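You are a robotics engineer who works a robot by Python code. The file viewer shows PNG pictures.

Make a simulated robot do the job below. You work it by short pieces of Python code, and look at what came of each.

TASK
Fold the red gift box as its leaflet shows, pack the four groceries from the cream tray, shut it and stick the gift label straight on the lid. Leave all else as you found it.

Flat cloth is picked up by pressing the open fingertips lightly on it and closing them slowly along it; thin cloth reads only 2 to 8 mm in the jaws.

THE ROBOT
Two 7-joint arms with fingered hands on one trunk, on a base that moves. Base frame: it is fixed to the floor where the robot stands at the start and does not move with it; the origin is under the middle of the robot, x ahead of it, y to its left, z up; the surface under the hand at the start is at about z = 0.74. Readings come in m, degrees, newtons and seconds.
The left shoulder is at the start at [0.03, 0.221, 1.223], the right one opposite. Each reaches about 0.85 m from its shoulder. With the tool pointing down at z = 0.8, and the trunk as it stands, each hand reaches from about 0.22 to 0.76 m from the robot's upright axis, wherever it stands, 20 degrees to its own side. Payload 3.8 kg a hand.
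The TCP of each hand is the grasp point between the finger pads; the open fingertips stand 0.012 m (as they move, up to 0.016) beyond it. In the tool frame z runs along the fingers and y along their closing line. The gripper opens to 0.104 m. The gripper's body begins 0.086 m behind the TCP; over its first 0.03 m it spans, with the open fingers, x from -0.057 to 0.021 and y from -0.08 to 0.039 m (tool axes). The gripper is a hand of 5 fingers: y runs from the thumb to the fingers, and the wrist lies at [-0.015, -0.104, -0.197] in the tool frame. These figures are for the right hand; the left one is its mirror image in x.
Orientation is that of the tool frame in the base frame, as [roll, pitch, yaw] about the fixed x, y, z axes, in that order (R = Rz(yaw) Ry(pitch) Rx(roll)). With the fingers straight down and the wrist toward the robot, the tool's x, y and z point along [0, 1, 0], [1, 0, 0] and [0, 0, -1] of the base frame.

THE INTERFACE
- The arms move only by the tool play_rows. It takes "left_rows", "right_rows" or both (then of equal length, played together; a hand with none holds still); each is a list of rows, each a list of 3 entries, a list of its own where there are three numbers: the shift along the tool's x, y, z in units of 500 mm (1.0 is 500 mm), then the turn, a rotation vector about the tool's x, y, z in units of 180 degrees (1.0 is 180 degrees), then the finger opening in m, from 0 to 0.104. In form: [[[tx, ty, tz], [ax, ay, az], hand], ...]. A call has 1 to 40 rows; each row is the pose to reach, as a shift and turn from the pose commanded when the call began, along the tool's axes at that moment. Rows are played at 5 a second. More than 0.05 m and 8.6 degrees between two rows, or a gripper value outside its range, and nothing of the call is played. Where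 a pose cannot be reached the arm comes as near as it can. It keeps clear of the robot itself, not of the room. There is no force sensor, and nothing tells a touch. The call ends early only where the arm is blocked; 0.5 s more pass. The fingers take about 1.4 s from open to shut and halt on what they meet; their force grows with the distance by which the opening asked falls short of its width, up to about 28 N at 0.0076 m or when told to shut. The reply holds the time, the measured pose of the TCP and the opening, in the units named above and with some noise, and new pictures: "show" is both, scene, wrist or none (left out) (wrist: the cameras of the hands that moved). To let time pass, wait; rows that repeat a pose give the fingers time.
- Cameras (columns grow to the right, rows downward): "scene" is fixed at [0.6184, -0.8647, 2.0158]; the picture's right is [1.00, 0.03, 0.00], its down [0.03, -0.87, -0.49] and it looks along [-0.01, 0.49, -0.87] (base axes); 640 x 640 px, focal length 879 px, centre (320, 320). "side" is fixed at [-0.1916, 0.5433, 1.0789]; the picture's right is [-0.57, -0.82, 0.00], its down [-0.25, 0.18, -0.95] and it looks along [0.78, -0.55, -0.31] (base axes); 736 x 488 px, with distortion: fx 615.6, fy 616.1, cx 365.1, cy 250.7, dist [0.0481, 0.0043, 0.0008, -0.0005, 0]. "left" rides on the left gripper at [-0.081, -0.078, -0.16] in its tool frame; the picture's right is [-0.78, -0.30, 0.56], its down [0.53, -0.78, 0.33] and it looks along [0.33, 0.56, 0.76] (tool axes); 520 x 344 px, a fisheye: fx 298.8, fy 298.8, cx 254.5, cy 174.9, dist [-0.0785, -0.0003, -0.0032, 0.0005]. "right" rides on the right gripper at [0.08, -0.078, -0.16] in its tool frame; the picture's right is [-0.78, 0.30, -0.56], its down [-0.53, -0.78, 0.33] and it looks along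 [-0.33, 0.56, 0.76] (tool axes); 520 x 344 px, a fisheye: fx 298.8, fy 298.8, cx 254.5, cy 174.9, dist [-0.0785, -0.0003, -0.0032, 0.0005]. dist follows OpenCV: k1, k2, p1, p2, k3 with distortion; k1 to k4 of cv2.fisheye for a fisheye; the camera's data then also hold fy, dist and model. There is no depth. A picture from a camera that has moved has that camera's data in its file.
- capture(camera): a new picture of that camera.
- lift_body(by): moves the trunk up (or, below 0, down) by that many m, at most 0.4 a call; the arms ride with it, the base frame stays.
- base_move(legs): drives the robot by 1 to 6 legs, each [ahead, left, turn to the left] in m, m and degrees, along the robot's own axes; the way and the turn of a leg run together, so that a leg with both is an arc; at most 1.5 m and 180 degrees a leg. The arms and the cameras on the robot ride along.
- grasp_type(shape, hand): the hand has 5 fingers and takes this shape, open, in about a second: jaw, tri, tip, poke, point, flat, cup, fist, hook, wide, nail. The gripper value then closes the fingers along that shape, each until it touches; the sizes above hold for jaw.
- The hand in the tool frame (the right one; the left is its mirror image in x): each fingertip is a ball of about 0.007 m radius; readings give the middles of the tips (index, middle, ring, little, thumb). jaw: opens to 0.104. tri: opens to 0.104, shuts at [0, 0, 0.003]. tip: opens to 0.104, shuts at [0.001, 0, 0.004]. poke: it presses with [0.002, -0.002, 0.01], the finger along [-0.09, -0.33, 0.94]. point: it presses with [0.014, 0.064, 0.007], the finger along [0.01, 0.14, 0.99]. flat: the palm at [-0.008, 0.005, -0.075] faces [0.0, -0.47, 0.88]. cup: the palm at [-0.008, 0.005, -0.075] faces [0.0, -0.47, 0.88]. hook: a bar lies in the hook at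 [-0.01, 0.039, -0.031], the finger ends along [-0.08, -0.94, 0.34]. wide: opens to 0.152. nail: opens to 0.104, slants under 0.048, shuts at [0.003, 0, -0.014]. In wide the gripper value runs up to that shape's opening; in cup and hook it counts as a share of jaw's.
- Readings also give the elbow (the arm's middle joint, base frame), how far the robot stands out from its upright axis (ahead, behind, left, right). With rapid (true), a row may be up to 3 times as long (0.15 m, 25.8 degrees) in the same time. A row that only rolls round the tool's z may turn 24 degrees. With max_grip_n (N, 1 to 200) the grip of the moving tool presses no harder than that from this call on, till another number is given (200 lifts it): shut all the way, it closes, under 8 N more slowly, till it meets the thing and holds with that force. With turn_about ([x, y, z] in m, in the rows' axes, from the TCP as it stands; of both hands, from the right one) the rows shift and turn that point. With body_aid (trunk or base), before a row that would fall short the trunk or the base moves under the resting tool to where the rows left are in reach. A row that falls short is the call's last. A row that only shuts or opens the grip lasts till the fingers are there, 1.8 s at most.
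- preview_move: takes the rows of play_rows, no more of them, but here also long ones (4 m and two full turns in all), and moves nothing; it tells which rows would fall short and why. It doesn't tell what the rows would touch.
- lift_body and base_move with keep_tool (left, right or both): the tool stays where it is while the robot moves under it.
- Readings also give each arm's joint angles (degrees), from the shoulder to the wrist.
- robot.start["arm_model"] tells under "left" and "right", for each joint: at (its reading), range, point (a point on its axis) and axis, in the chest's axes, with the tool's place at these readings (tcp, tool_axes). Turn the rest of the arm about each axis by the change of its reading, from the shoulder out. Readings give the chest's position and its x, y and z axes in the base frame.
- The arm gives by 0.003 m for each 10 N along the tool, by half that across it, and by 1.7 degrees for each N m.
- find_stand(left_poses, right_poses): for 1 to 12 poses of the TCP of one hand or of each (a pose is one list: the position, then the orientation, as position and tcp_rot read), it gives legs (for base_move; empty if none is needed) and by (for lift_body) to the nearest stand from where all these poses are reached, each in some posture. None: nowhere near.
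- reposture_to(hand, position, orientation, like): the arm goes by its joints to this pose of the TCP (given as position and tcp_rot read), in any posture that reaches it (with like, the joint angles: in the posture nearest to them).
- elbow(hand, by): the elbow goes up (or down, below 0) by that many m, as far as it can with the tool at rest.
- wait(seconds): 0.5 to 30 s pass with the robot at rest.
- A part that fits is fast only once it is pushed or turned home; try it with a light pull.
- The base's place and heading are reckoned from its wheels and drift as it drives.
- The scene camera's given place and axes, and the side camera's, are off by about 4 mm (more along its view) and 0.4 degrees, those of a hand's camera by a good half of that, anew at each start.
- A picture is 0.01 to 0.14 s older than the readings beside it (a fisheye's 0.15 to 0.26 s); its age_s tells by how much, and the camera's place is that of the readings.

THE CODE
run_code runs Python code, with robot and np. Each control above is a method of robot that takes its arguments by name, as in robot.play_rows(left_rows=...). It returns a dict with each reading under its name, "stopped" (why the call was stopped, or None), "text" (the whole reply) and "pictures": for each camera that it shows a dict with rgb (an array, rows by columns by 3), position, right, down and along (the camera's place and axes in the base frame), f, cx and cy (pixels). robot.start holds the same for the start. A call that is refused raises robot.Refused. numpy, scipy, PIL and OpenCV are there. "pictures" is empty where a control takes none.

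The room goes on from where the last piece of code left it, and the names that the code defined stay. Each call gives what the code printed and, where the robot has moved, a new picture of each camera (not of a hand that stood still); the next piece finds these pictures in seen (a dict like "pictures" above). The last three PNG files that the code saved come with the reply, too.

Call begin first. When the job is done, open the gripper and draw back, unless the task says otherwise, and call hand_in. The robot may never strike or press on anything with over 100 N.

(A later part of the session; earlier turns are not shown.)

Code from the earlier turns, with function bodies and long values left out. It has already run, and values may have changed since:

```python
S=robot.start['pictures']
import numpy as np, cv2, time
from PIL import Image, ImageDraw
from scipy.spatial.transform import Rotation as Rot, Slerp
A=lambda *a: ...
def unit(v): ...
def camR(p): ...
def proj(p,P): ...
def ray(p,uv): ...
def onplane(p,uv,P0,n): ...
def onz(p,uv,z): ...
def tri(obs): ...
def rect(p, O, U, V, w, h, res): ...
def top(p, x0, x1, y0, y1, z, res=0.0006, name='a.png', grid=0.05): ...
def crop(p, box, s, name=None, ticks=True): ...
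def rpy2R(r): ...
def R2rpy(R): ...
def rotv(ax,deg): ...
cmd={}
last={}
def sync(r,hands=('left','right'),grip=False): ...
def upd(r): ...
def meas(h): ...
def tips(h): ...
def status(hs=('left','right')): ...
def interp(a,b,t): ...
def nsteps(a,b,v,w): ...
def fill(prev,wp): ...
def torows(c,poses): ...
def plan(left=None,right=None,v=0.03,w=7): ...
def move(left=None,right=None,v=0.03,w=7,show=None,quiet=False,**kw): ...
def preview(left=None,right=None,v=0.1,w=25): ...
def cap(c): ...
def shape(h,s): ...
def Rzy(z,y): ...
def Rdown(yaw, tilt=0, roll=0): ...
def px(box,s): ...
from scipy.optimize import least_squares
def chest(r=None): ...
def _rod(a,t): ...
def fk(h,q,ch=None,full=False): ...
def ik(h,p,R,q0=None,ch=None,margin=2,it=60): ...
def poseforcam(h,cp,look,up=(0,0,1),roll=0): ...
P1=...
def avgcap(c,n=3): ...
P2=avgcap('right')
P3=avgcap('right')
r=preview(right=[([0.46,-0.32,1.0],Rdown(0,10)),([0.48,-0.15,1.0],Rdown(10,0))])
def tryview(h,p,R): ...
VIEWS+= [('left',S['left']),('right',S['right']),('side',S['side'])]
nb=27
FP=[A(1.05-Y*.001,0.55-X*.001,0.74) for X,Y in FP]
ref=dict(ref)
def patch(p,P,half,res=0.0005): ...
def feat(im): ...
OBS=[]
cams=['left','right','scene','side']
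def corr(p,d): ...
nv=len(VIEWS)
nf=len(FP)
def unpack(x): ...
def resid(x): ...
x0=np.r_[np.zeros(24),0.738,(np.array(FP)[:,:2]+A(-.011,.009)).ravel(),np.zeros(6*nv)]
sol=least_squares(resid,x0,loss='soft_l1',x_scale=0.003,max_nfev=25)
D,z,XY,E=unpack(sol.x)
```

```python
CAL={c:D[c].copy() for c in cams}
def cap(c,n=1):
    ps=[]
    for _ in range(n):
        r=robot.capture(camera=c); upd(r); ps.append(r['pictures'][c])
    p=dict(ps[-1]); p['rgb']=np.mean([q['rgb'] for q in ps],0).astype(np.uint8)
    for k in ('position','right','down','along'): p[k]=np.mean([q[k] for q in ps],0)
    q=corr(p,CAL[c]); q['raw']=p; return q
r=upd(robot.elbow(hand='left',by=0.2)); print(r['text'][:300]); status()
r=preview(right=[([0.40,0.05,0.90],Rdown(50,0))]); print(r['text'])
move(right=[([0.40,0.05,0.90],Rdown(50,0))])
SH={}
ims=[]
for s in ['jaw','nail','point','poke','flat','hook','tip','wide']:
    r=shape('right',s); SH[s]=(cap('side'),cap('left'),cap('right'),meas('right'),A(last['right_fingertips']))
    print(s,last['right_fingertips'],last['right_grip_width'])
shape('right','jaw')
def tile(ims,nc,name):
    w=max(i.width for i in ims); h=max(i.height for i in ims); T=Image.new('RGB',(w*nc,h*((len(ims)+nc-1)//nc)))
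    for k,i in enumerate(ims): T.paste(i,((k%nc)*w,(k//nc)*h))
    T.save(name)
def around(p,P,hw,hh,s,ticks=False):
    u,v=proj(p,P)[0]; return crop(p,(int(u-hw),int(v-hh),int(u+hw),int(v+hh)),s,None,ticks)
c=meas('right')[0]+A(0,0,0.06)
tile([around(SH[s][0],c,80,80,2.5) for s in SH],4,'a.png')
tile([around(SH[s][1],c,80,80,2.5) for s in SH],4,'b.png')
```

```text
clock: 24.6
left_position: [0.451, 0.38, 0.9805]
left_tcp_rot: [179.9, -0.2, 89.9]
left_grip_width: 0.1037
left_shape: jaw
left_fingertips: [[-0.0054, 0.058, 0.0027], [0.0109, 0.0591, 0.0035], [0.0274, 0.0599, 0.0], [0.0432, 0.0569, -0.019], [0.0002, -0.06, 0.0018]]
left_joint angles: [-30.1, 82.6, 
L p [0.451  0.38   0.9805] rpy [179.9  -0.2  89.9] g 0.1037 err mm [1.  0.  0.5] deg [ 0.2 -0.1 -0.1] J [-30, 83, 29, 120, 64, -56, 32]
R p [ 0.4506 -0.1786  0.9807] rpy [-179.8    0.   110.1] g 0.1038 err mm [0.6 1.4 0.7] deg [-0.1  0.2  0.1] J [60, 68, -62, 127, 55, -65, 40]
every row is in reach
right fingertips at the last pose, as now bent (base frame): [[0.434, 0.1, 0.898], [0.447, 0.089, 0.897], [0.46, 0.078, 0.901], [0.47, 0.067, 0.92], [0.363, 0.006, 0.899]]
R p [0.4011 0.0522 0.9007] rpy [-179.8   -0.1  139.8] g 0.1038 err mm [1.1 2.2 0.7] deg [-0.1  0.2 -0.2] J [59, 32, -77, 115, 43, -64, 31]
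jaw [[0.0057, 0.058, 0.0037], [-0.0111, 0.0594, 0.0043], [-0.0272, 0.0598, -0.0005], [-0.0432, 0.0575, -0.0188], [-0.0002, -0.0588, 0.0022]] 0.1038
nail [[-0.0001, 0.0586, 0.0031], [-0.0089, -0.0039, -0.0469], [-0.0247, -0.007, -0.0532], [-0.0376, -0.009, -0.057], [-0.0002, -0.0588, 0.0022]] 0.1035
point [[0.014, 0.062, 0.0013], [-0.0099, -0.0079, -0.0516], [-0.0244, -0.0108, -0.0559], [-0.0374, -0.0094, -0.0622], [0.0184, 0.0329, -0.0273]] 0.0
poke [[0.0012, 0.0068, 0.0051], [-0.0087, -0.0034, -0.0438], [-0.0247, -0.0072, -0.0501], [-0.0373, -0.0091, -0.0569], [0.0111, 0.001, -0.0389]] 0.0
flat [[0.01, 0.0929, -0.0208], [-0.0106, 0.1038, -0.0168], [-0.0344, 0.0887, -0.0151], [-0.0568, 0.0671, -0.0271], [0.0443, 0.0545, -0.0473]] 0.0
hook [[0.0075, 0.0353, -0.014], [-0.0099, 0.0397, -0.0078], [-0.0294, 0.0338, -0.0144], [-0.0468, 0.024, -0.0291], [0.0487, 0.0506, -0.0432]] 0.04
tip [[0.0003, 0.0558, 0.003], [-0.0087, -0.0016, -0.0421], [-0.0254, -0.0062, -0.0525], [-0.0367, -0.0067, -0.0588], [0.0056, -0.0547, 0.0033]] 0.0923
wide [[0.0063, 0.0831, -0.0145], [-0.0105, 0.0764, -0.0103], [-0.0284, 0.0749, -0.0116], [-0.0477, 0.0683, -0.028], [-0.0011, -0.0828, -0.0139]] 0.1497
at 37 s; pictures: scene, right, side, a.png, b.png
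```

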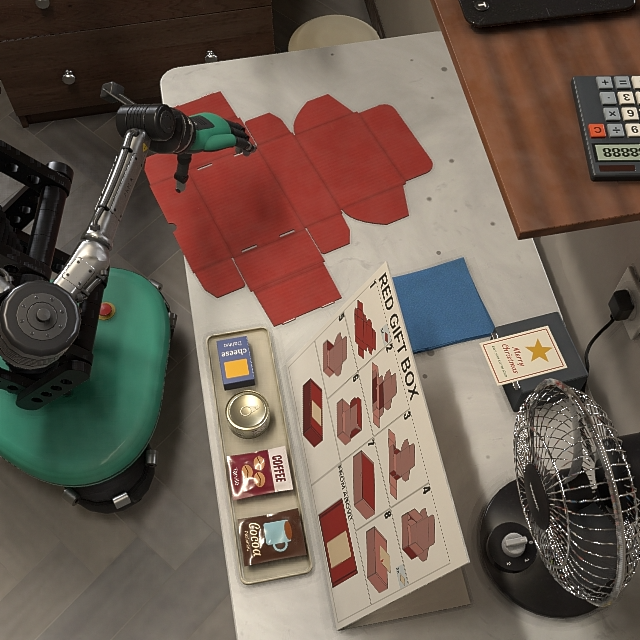

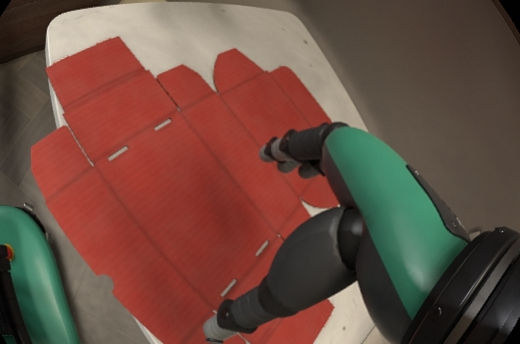

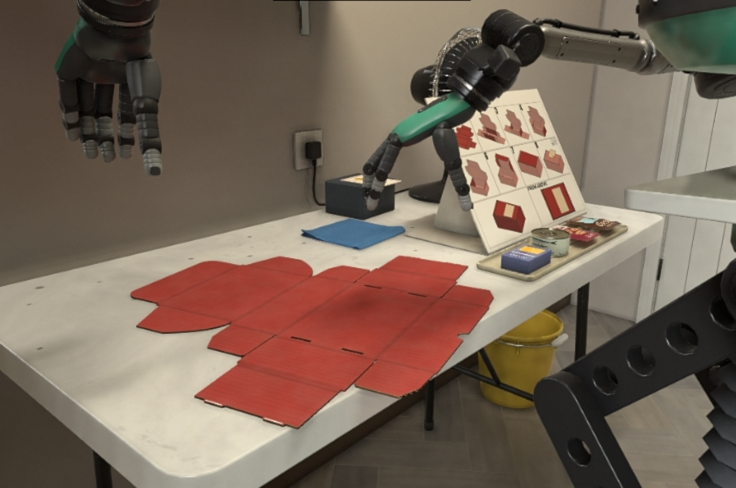

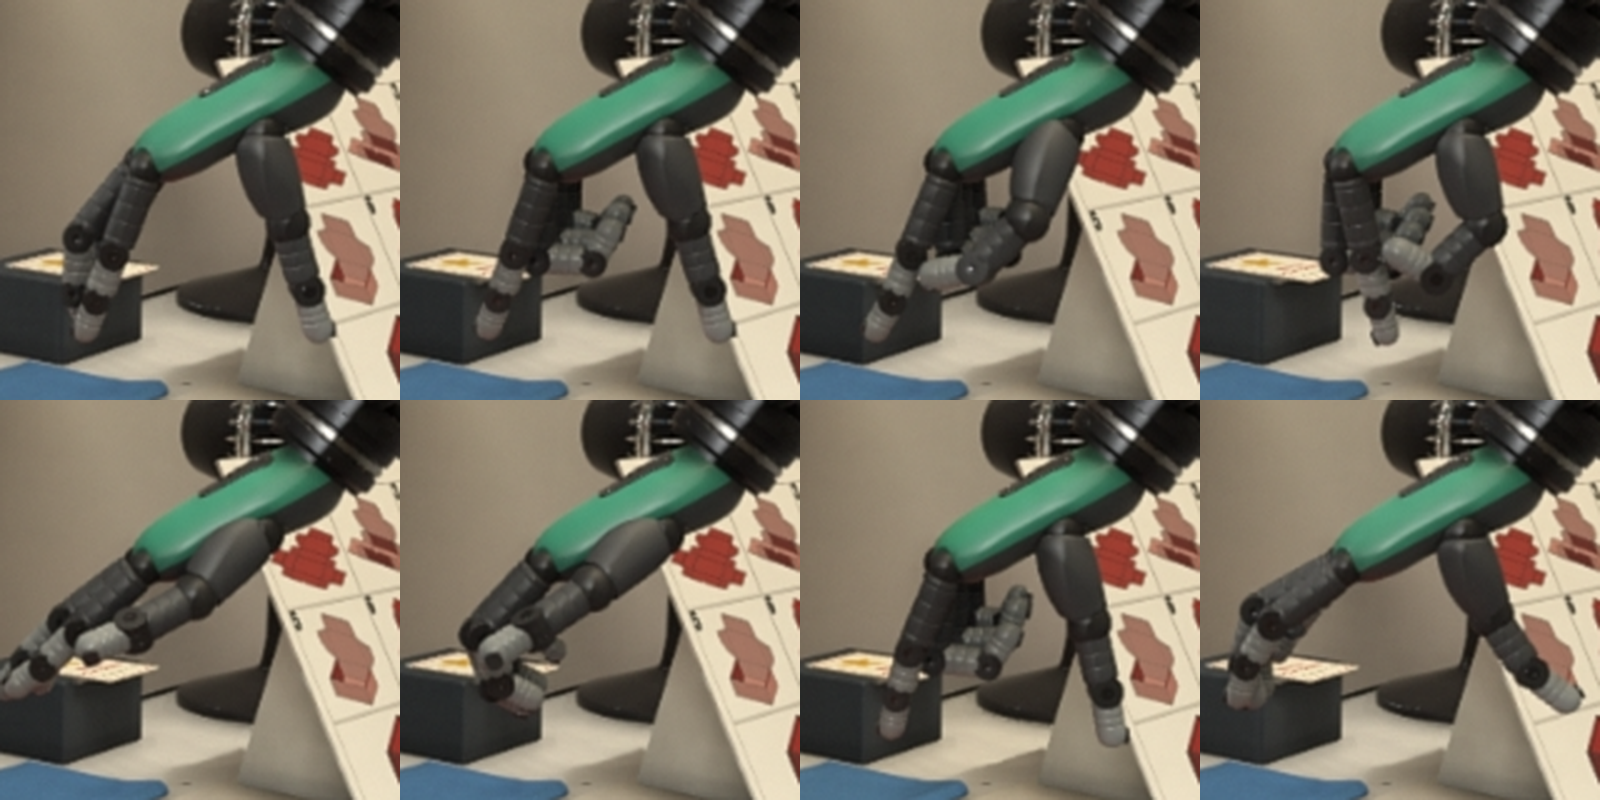

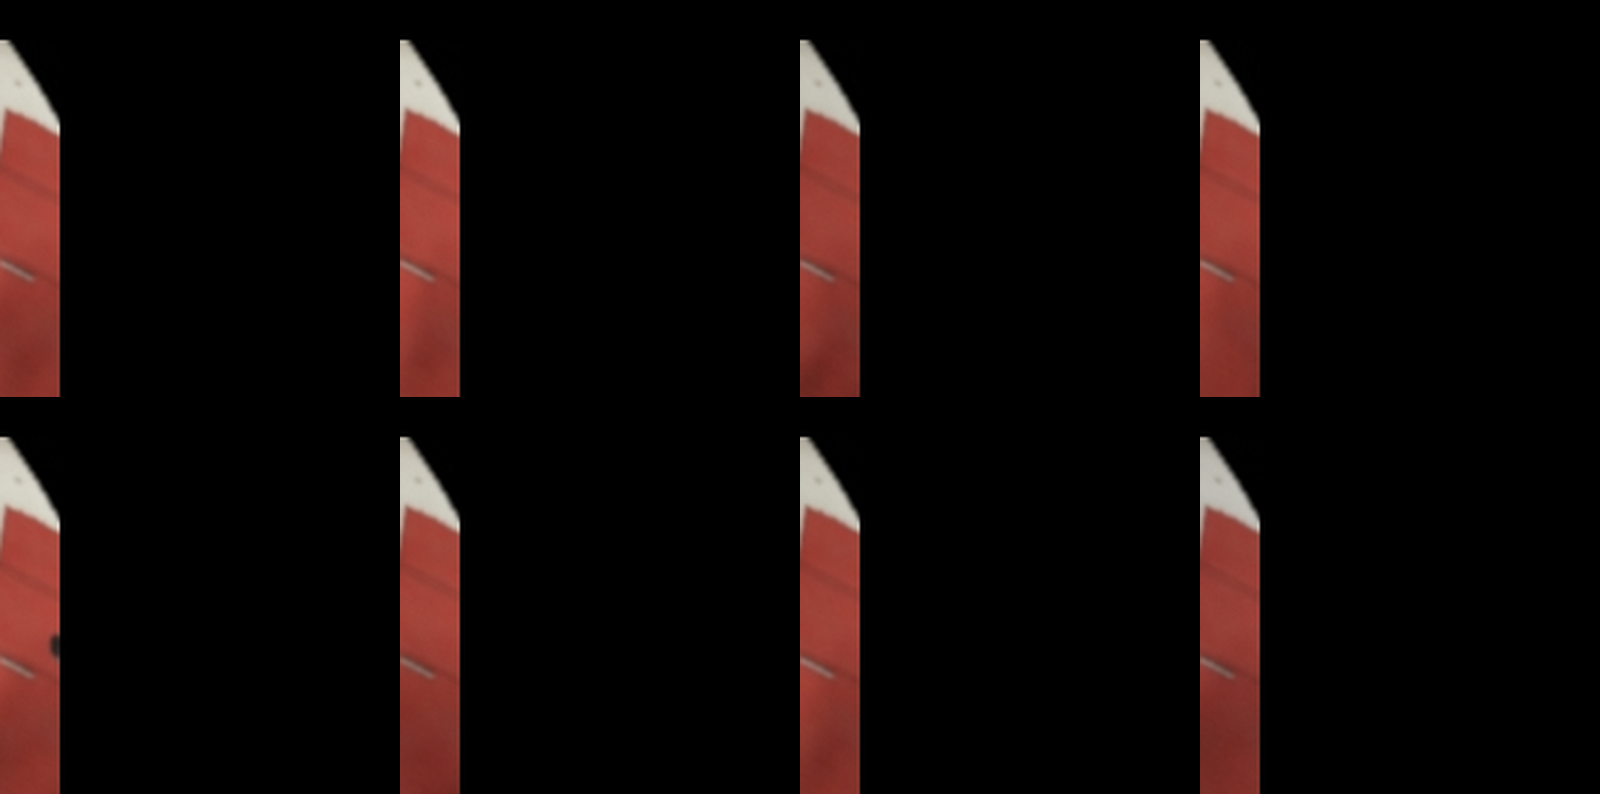

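```python
sc=cap('scene')
for uv in [(25,125),(160,103),(275,85)]: print('drawers floor',onz(sc,uv,0))
for uv in [(160,72),(237,640),(175,215),(190,295),(440,32),(535,245),(583,355),(175,68)]: print('table',onz(sc,uv,0.739))
print(last['left_elbow'],last['stands out'])
shape('right','nail'); ims=[];ims2=[]
NAIL={}
for g in [0.07,0.055,0.045,0.035,0.02,0.0]:
    move(right=[(None,None,g)],quiet=True); NAIL[g]=A(last['right_fingertips']); print(g,last['right_fingertips'][0],last['right_fingertips'][4],last['right_grip_width'])
    ims.append(around(cap('side',2),meas('right')[0]+A(0,0,0.03),50,45,5)); ims2.append(crop(cap('right',2),(170,130,340,330),2.5,None,False))
tile(ims,3,'a.png'); tile(ims2,3,'b.png')
```

```text
drawers floor [-0.3426  0.9191  0.    ]
drawers floor [0.0529 1.023  0.    ]
drawers floor [0.4003 1.1111 0.    ]
table [0.2498 0.4152 0.739 ]
table [ 0.4953 -0.6523  0.739 ]
table [0.3219 0.0674 0.739 ]
table [ 0.3675 -0.0984  0.739 ]
table [0.8093 0.549  0.739 ]
table [0.9614 0.0273 0.739 ]
table [ 1.0222 -0.1874  0.739 ]
table [0.2783 0.4272 0.739 ]
[0.0366, 0.5132, 1.1884] [0.526, 0.316, 0.581, 0.413]
0.07 [0.0004, 0.0412, 0.0032] [0.0006, -0.0425, 0.0019] 0.0711
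0.055 [-0.0005, 0.0332, -0.0081] [0.0003, -0.0346, -0.0099] 0.0553
0.045 [0.0006, 0.0289, -0.0141] [0.0007, -0.0296, -0.0147] 0.0447
0.035 [0.0027, 0.0243, -0.0138] [0.0018, -0.025, -0.0153] 0.034
0.02 [0.0024, 0.0169, -0.0141] [0.0024, -0.0184, -0.0151] 0.0212
0.0 [0.0046, 0.0052, -0.0131] [0.0024, -0.0067, -0.0147] 0.0
at 47 s; pictures: scene, right, side, a.png, b.png
```

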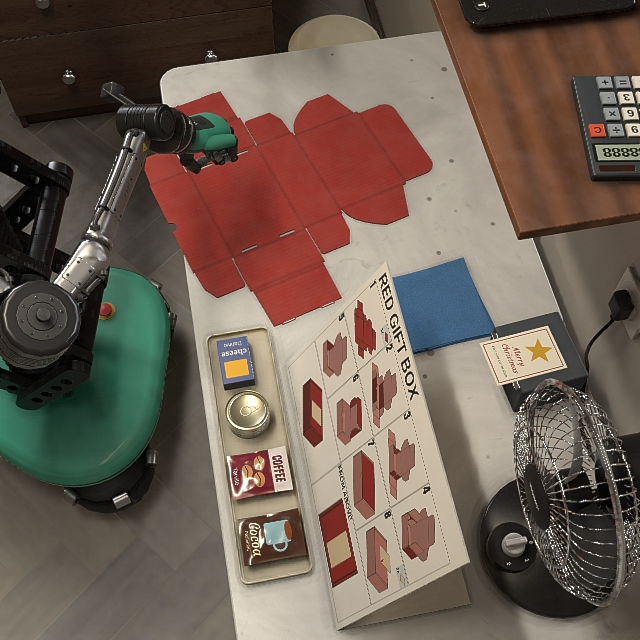

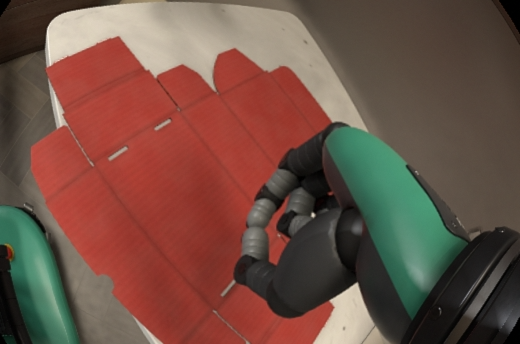

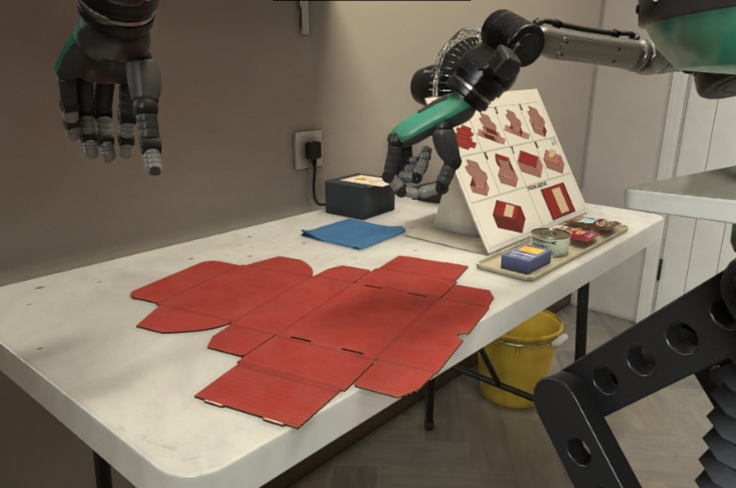

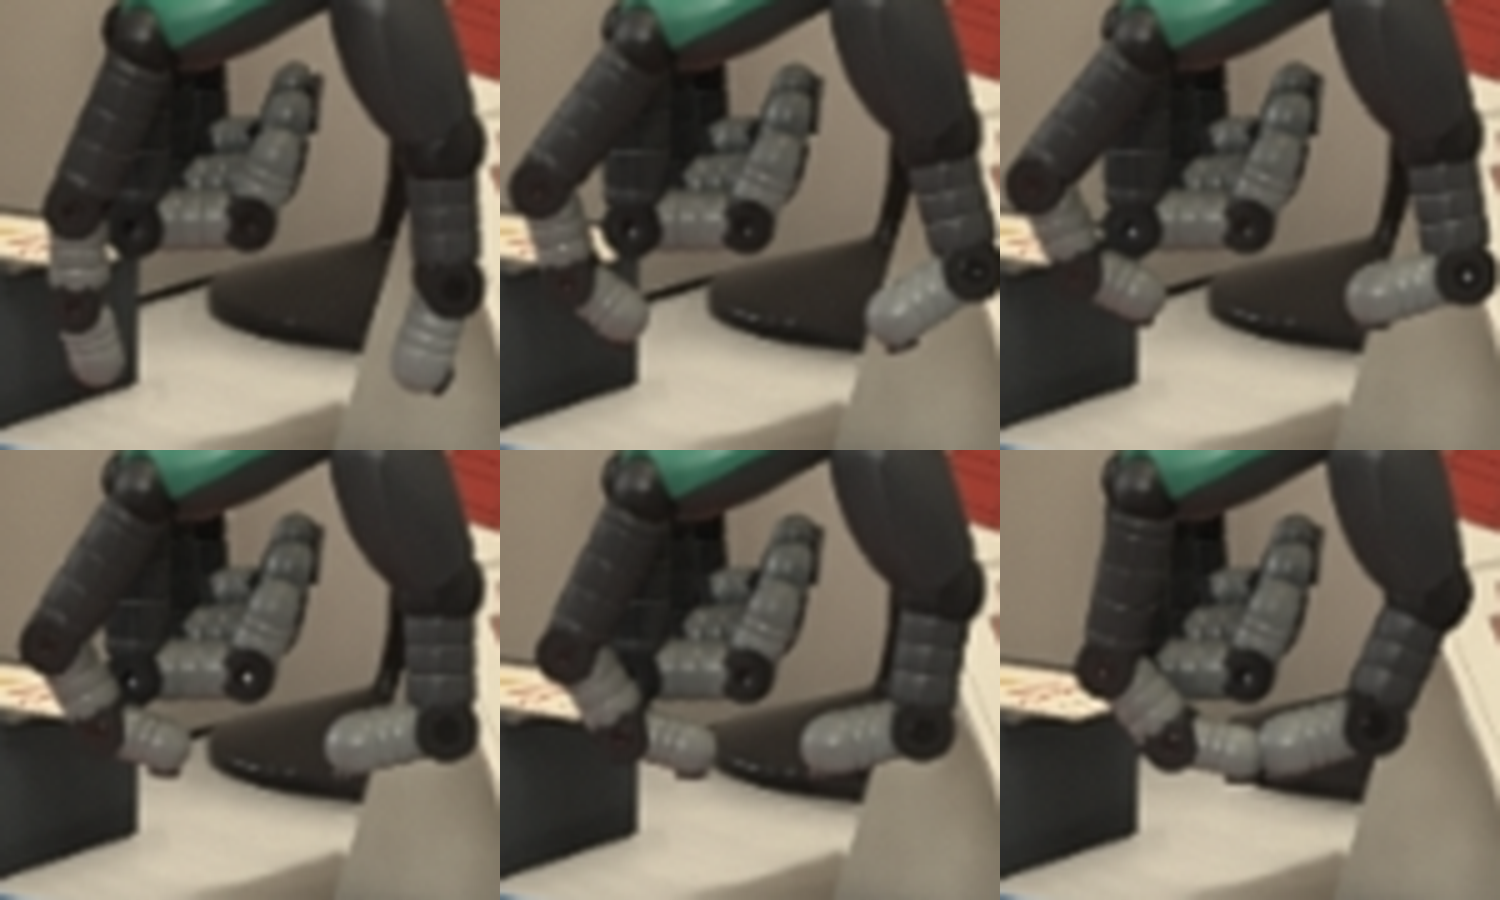

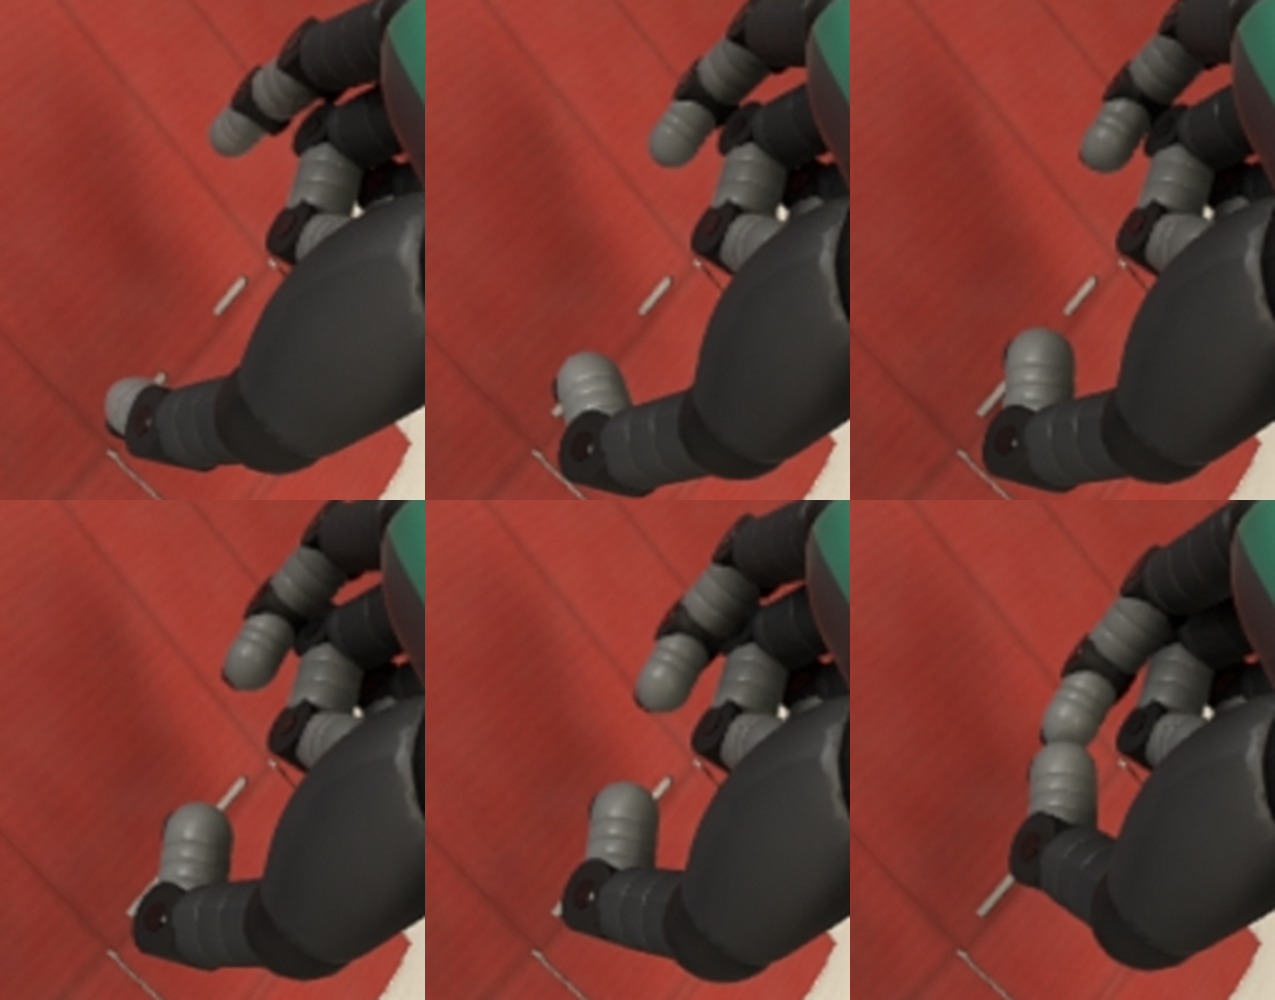

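```python
t0=time.time()
shape('right','poke')
def probe(h,d,n,step=0.001,f=0,lim=0.0025,verbose=True):
    # step along d until the fingertip lags behind its aim
    d=unit(d); t0_=A(last[h+'_fingertips'])[f]; lag0=None; log=[]
    for i in range(n):
        move(**{h:[(cmd[h][0]+d*step,)]},quiet=True)
        aim=cmd[h][0]+cmd[h][1]@t0_; tp=tips(h)[f]; lag=np.dot(aim-tp,d)
        if lag0 is None: lag0=lag
        log.append((aim,tp,lag-lag0))
        if verbose: print(np.round(aim,4),np.round(tp,4),'lag %.1f'%((lag-lag0)*1000),last[h+'_fingertips'][f])
        if lag-lag0>lim: break
    return log
move(right=[([0.445,0.10,0.80],Rdown(50,0)),([0.445,0.10,0.759],)])
L=probe('right',[0,0,-1],16)
move(right=[([0.445,0.10,0.80],)])
print(time.time()-t0)
```

```text
R p [0.4452 0.1017 0.759 ] rpy [-179.8    0.   139.8] g 0.0 err mm [0.2 1.7 0. ] deg [-0.2  0.1 -0.2] J [52, 16, -83, 83, 36, -46, 25]
[0.4439 0.1025 0.7554] [0.4438 0.1031 0.7562] lag 0.0 [0.0024, 0.0012, 0.0026]
[0.4439 0.1025 0.7544] [0.4434 0.1033 0.7542] lag -1.0 [0.0024, 0.0012, 0.0026]
[0.4439 0.1025 0.7534] [0.4442 0.1027 0.7532] lag -1.0 [0.0024, 0.0012, 0.0026]
[0.4439 0.1025 0.7524] [0.4443 0.1027 0.753 ] lag -0.2 [0.0024, 0.0012, 0.0026]
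[0.4439 0.1025 0.7514] [0.4436 0.104  0.7521] lag -0.1 [0.0024, 0.0012, 0.0026]
[0.4439 0.1025 0.7504] [0.4429 0.1035 0.752 ] lag 0.8 [0.0027, -0.0002, 0.0024]
[0.4439 0.1025 0.7494] [0.444  0.1031 0.7517] lag 1.5 [0.0027, -0.0002, 0.0024]
[0.4439 0.1025 0.7484] [0.444  0.1031 0.7516] lag 2.4 [0.0027, -0.0002, 0.0024]
[0.4439 0.1025 0.7474] [0.4436 0.1029 0.7514] lag 3.2 [0.0031, -0.0008, 0.0024]
R p [0.4453 0.1022 0.8003] rpy [-179.9   -0.1  139.8] g 0.0 err mm [0.3 2.2 0.3] deg [-0.   0.1 -0.2] J [55, 18, -82, 89, 38, -51, 26]
10.435342788696289
at 56 s; pictures: scene, right, side
```

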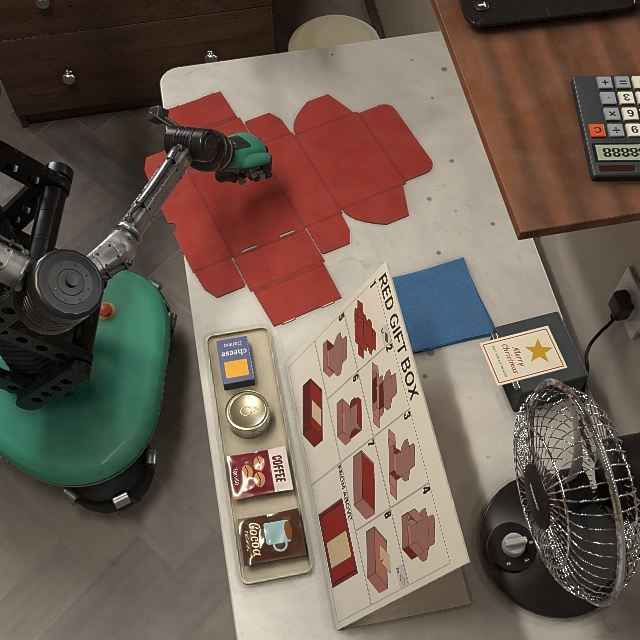

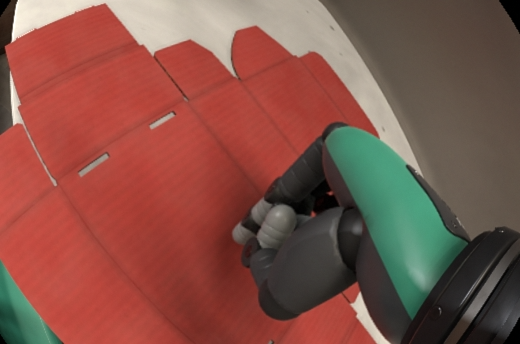

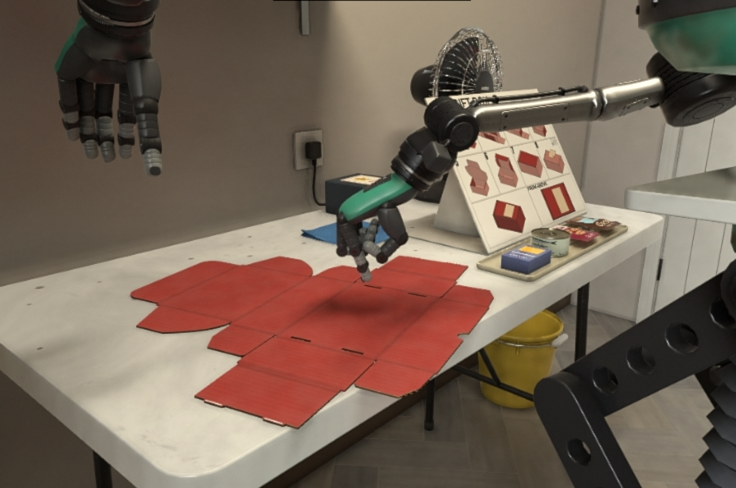

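```python
def resync(hs=('left','right'),n=6):
    P={h:[] for h in hs}; Q={h:[] for h in hs}
    for i in range(n):
        upd(robot.wait(seconds=0.5))
        for h in hs: p,R=meas(h); P[h].append(p); Q[h].append(R)
    for h in hs:
        p=np.mean(P[h],0); R=Rot.from_matrix(Q[h]).mean().as_matrix(); print(h,'resync',np.round((p-cmd[h][0])*1000,1),np.round(np.degrees(Rot.from_matrix(R@cmd[h][1].T).as_rotvec()),2),'sd',np.round(np.std(P[h],0)*1000,1))
        cmd[h][0]=p; cmd[h][1]=R
resync()
move(right=[([0.67,-0.005,0.80],Rdown(40,0)),([0.67,-0.005,0.757],)])
L=probe('right',[0,0,-1],14)
move(right=[([0.67,-0.005,0.80],),([0.5,-0.1,0.9],Rdown(30,0))])
```

```text
left resync [ 0.9 -0.   0.4] [ 0.2 -0.1 -0.1] sd [0. 0. 0.]
right resync [0.7 2.4 0.1] [-0.09  0.21 -0.2 ] sd [0.1 0.1 0.2]
R p [ 0.6638 -0.0024  0.8007] rpy [179.6  -0.2 130.5] g 0.0 err mm [-6.2  2.6 43.7] deg [ 0.4 -0.2  0.5] J [70, -8, -68, 9, 84, -38, -37]
[ 0.6686 -0.002   0.7531] [0.6633 0.0006 0.7957] lag 0.0 [0.0032, 0.0008, 0.0029]
[ 0.6686 -0.002   0.7521] [ 0.662  -0.0001  0.7946] lag -0.1 [0.0032, 0.0008, 0.0029]
[ 0.6686 -0.002   0.7511] [ 0.6603 -0.0002  0.7938] lag 0.1 [0.0032, 0.0008, 0.0029]
[ 0.6686 -0.002   0.7501] [ 0.6616 -0.      0.7931] lag 0.4 [0.0032, 0.0008, 0.0029]
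[ 0.6686 -0.002   0.7491] [ 0.6615 -0.      0.7931] lag 1.4 [0.0032, 0.0008, 0.0029]
[ 0.6686 -0.002   0.7481] [ 0.6612 -0.0009  0.7937] lag 3.0 [0.0032, 0.0008, 0.0029]
R p [ 0.4947 -0.0993  0.9449] rpy [179.8  -0.1 120.5] g 0.0 err mm [-5.3  0.7 44.9] deg [ 0.2 -0.1  0.5] J [72, 52, -78, 113, 55, -58, 35]
at 67 s; pictures: scene, right, side
```

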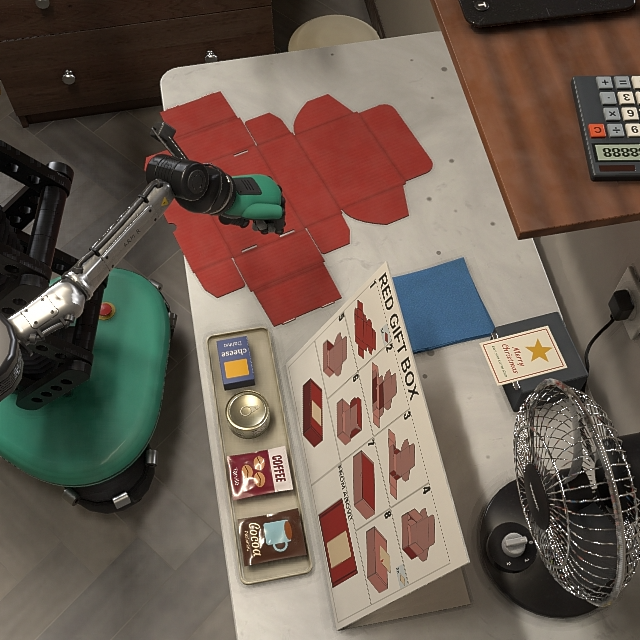

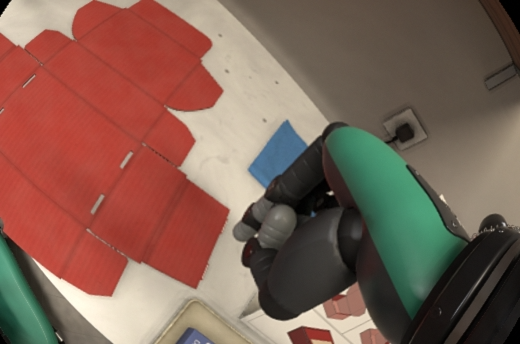

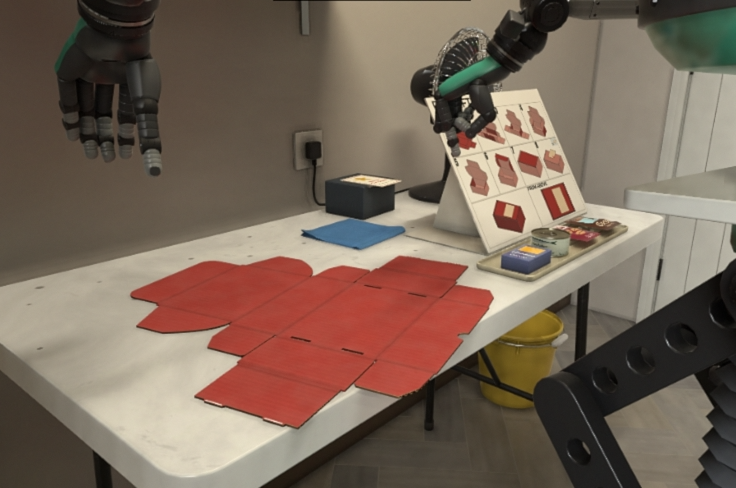

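```python
resync()
class Short(Exception): pass
def extra(r):
    keys=[k for k in r if k not in('text','pictures','stopped')]
    return [l for l in r['text'].split('\n') if l.strip() and not any(l.startswith(k+':') for k in keys)]
def move(left=None,right=None,v=0.03,w=7,show=None,quiet=False,check=True,**kw):
    out=plan(left,right,v,w); n=len(next(iter(out.values()))); i=0
    while i<n:
        j=min(n,i+40)
        while j>i+1 and any(np.degrees(Rot.from_matrix(cmd[h][1].T@q[1]).magnitude())>170 for h in out for q in out[h][i:j]): j-=1
        args={h+'_rows':torows(cmd[h],out[h][i:j]) for h in out}
        if check:
            pv=robot.preview_move(**args)
            if 'every row is in reach' not in pv['text'] or 'fall short' in pv['text']:
                raise Short('rows %d-%d of %d: '%(i,j,n)+pv['text'])
        if show and j==n: args['show']=show
        r=upd(robot.play_rows(**args,**kw)); ex=extra(r)
        if ex: print('NOTE:',ex)
        if r['stopped'] or any('short' in l for l in ex):
            for h in out: cmd[h][2]=out[h][j-1][2]
            sync(r,list(out)); status(list(out)); raise Short('STOPPED: %s rows %d-%d of %d'%(r['stopped'],i,j,n))
        for h in out: cmd[h]=list(out[h][j-1])
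        i=j
    if not quiet: status(list(out))
    return r
print(last.keys())
move(right=[([0.43,-0.135,0.85],Rdown(30,0)),([0.43,-0.135,0.757],)])
L=probe('right',[0,0,-1],14)
move(right=[([0.43,-0.135,0.85],)])
```

```text
left resync [ 0.  -0.1  0. ] [0. 0. 0.] sd [0. 0. 0.]
right resync [-5.6  0.3 45. ] [ 0.19 -0.12  0.5 ] sd [0.  0.1 0. ]
dict_keys(['stopped', 'text', 'clock', 'left_position', 'left_tcp_rot', 'left_grip_width', 'left_shape', 'left_fingertips', 'left_joint angles', 'left_elbow', 'right_position', 'right_tcp_rot', 'right_grip_width', 'right_shape', 'right_fingertips', 'right_joint angles', 'right_elbow', 'trunk travel left (down, up)', 'robot x, y, heading', 'stands out', 'chest position', 'chest axes', 'arm_model', "right joints allow a turn about the tool's z of", 'taken', "left joints allow a turn about the tool's z of", 'right hand out of reach, approached as far as the arm can'])
R p [ 0.4278 -0.1349  0.7567] rpy [179.8   0.  120. ] g 0.0 err mm [-2.2  0.1 -0.3] deg [ 0.1 -0.2 -0. ] J [52, 55, -88, 108, 26, -38, 48]
[ 0.4291 -0.1318  0.7531] [ 0.4271 -0.13    0.7518] lag 0.0 [0.0032, 0.0008, 0.0029]
[ 0.4291 -0.1318  0.7521] [ 0.4267 -0.1305  0.7518] lag 1.0 [0.0032, 0.0008, 0.0029]
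[ 0.4291 -0.1318  0.7511] [ 0.4269 -0.1315  0.7503] lag 0.5 [0.0032, 0.0008, 0.0029]
[ 0.4291 -0.1318  0.7501] [ 0.4269 -0.1314  0.7503] lag 1.5 [0.0032, 0.0008, 0.0029]
[ 0.4291 -0.1318  0.7491] [ 0.4284 -0.1327  0.7482] lag 0.4 [0.0032, 0.0008, 0.0029]
[ 0.4291 -0.1318  0.7481] [ 0.429  -0.1329  0.7477] lag 0.9 [0.0026, 0.0005, 0.0029]
[ 0.4291 -0.1318  0.7471] [ 0.429  -0.1329  0.7477] lag 1.9 [0.0026, 0.0005, 0.0029]
[ 0.4291 -0.1318  0.7461] [ 0.4262 -0.1315  0.7475] lag 2.7 [0.0027, -0.0018, 0.0022]
R p [ 0.428  -0.1339  0.8492] rpy [179.8   0.  120. ] g 0.0 err mm [-2.   1.1 -0.8] deg [ 0.1 -0.2 -0. ] J [59, 62, -83, 120, 38, -47, 43]
at 79 s; pictures: scene, right, side
```

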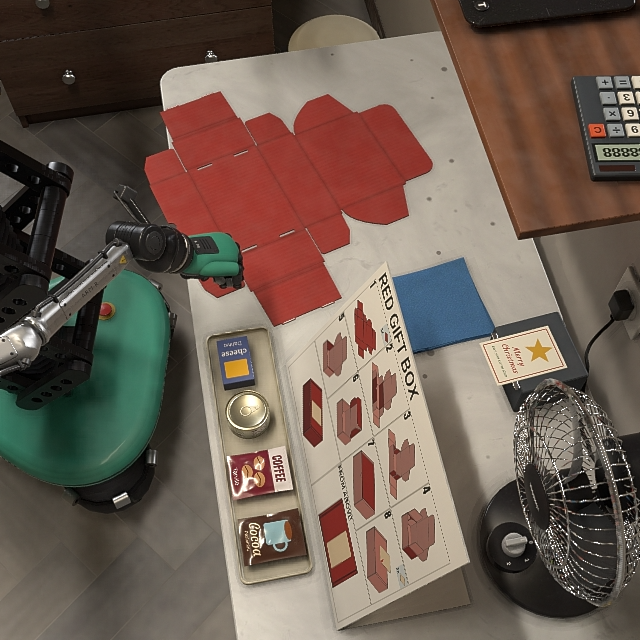

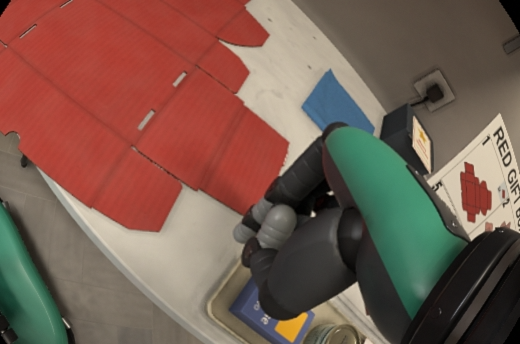

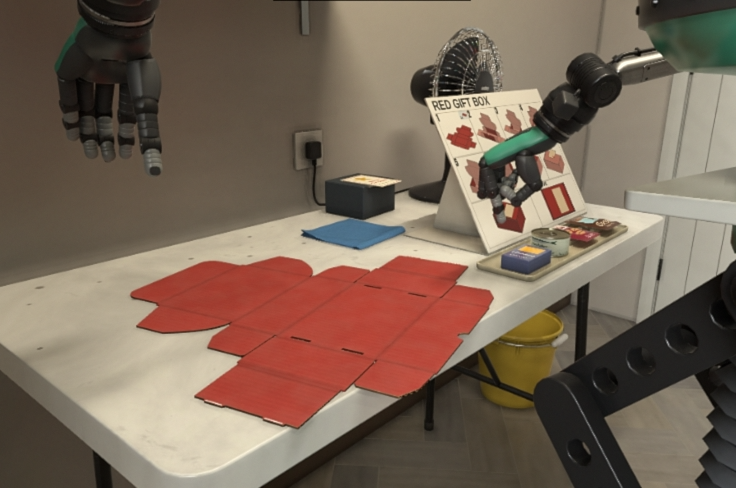

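```python
print(last['taken'], last["right joints allow a turn about the tool's z of"], last['right hand out of reach, approached as far as the arm can'])
ZT=0.7405
_res=resid
def resid2(x): return np.r_[_res(x),(x[24]-0.7432)/0.0003]
sol=least_squares(resid2,sol.x,loss='soft_l1',x_scale=0.003,max_nfev=25)
D,z,XY,E=unpack(sol.x); print('z',z,'rms',np.sqrt(np.mean(sol.fun**2)),np.median(abs(sol.fun)))
for c in cams: print(c,D[c][:3]*1000,np.degrees(D[c][3:]))
CAL={c:D[c].copy() for c in cams}
DOTS=XY[nb:].copy()
ctr=XY[:4].mean(0); dv=(XY[0]+XY[1]-XY[2]-XY[3])/2; yaw0=np.degrees(np.arctan2(dv[1],dv[0]))-90; print(ctr,yaw0,np.linalg.norm(dv))
def btop(p,c,yaw,a0,a1,b0,b1,z,res=0.0005,name='a.png',grid=0.02):
    # a: toward the lid (up in the picture), b: to the left
    ea=A(np.cos(np.radians(yaw)),np.sin(np.radians(yaw)),0); eb=A(-ea[1],ea[0],0)
    im=Image.fromarray(rect(p,A(c[0],c[1],z)+ea*a1+eb*b1,-eb,-ea,b1-b0,a1-a0,res)); d=ImageDraw.Draw(im,'RGBA')
    if grid:
        for x in np.arange(np.ceil(a0/grid)*grid,a1,grid):
            d.line([(0,(a1-x)/res),(im.width,(a1-x)/res)],fill=(0,255,255,45)); d.text((2,(a1-x)/res),'%d'%round(x*1000),fill=(255,255,0,255))
        for y in np.arange(np.ceil(b0/grid)*grid,b1,grid):
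            d.line([((b1-y)/res,0),((b1-y)/res,im.height)],fill=(0,255,255,45)); d.text(((b1-y)/res+2,2),'%d'%round(y*1000),fill=(255,255,0,255))
    if name: im.save(name)
    return im
def view(i): h,v=VIEWS[i]; return corr(v,D[h]+(E[i] if h in('left','right') else 0))
btop(view(3),ctr,yaw0,-0.16,0.36,-0.28,0.28,0.7435,0.0004,'a.png')
btop(view(6),ctr,yaw0,-0.16,0.36,-0.28,0.28,0.7435,0.0004,'b.png')
btop(view(8),ctr,yaw0,-0.16,0.36,-0.28,0.28,0.7435,0.0004,'c.png')
```

```text
[130.0, -200.0] row 9 (row 9: the arm is stretched; short by 0.007 m and 0.0 degrees)
z 0.7431735277285633 rms 0.7618103924702744 0.24292151226591824
left [ 1.0032 -0.835   4.1819] [ 0.0284 -0.2012  0.1548]
right [ 0.3483 -3.881   4.593 ] [ 0.0433 -0.2215 -0.0465]
scene [ 1.2375 -5.4674 -0.7535] [-0.2272  0.2947  0.4076]
side [ 1.8651 -3.8466  2.7516] [-0.0469  0.3816  0.2095]
[0.4437 0.1057] 28.163952642751894 0.20398603659031903
at 79 s; pictures: a.png, b.png, c.png
```

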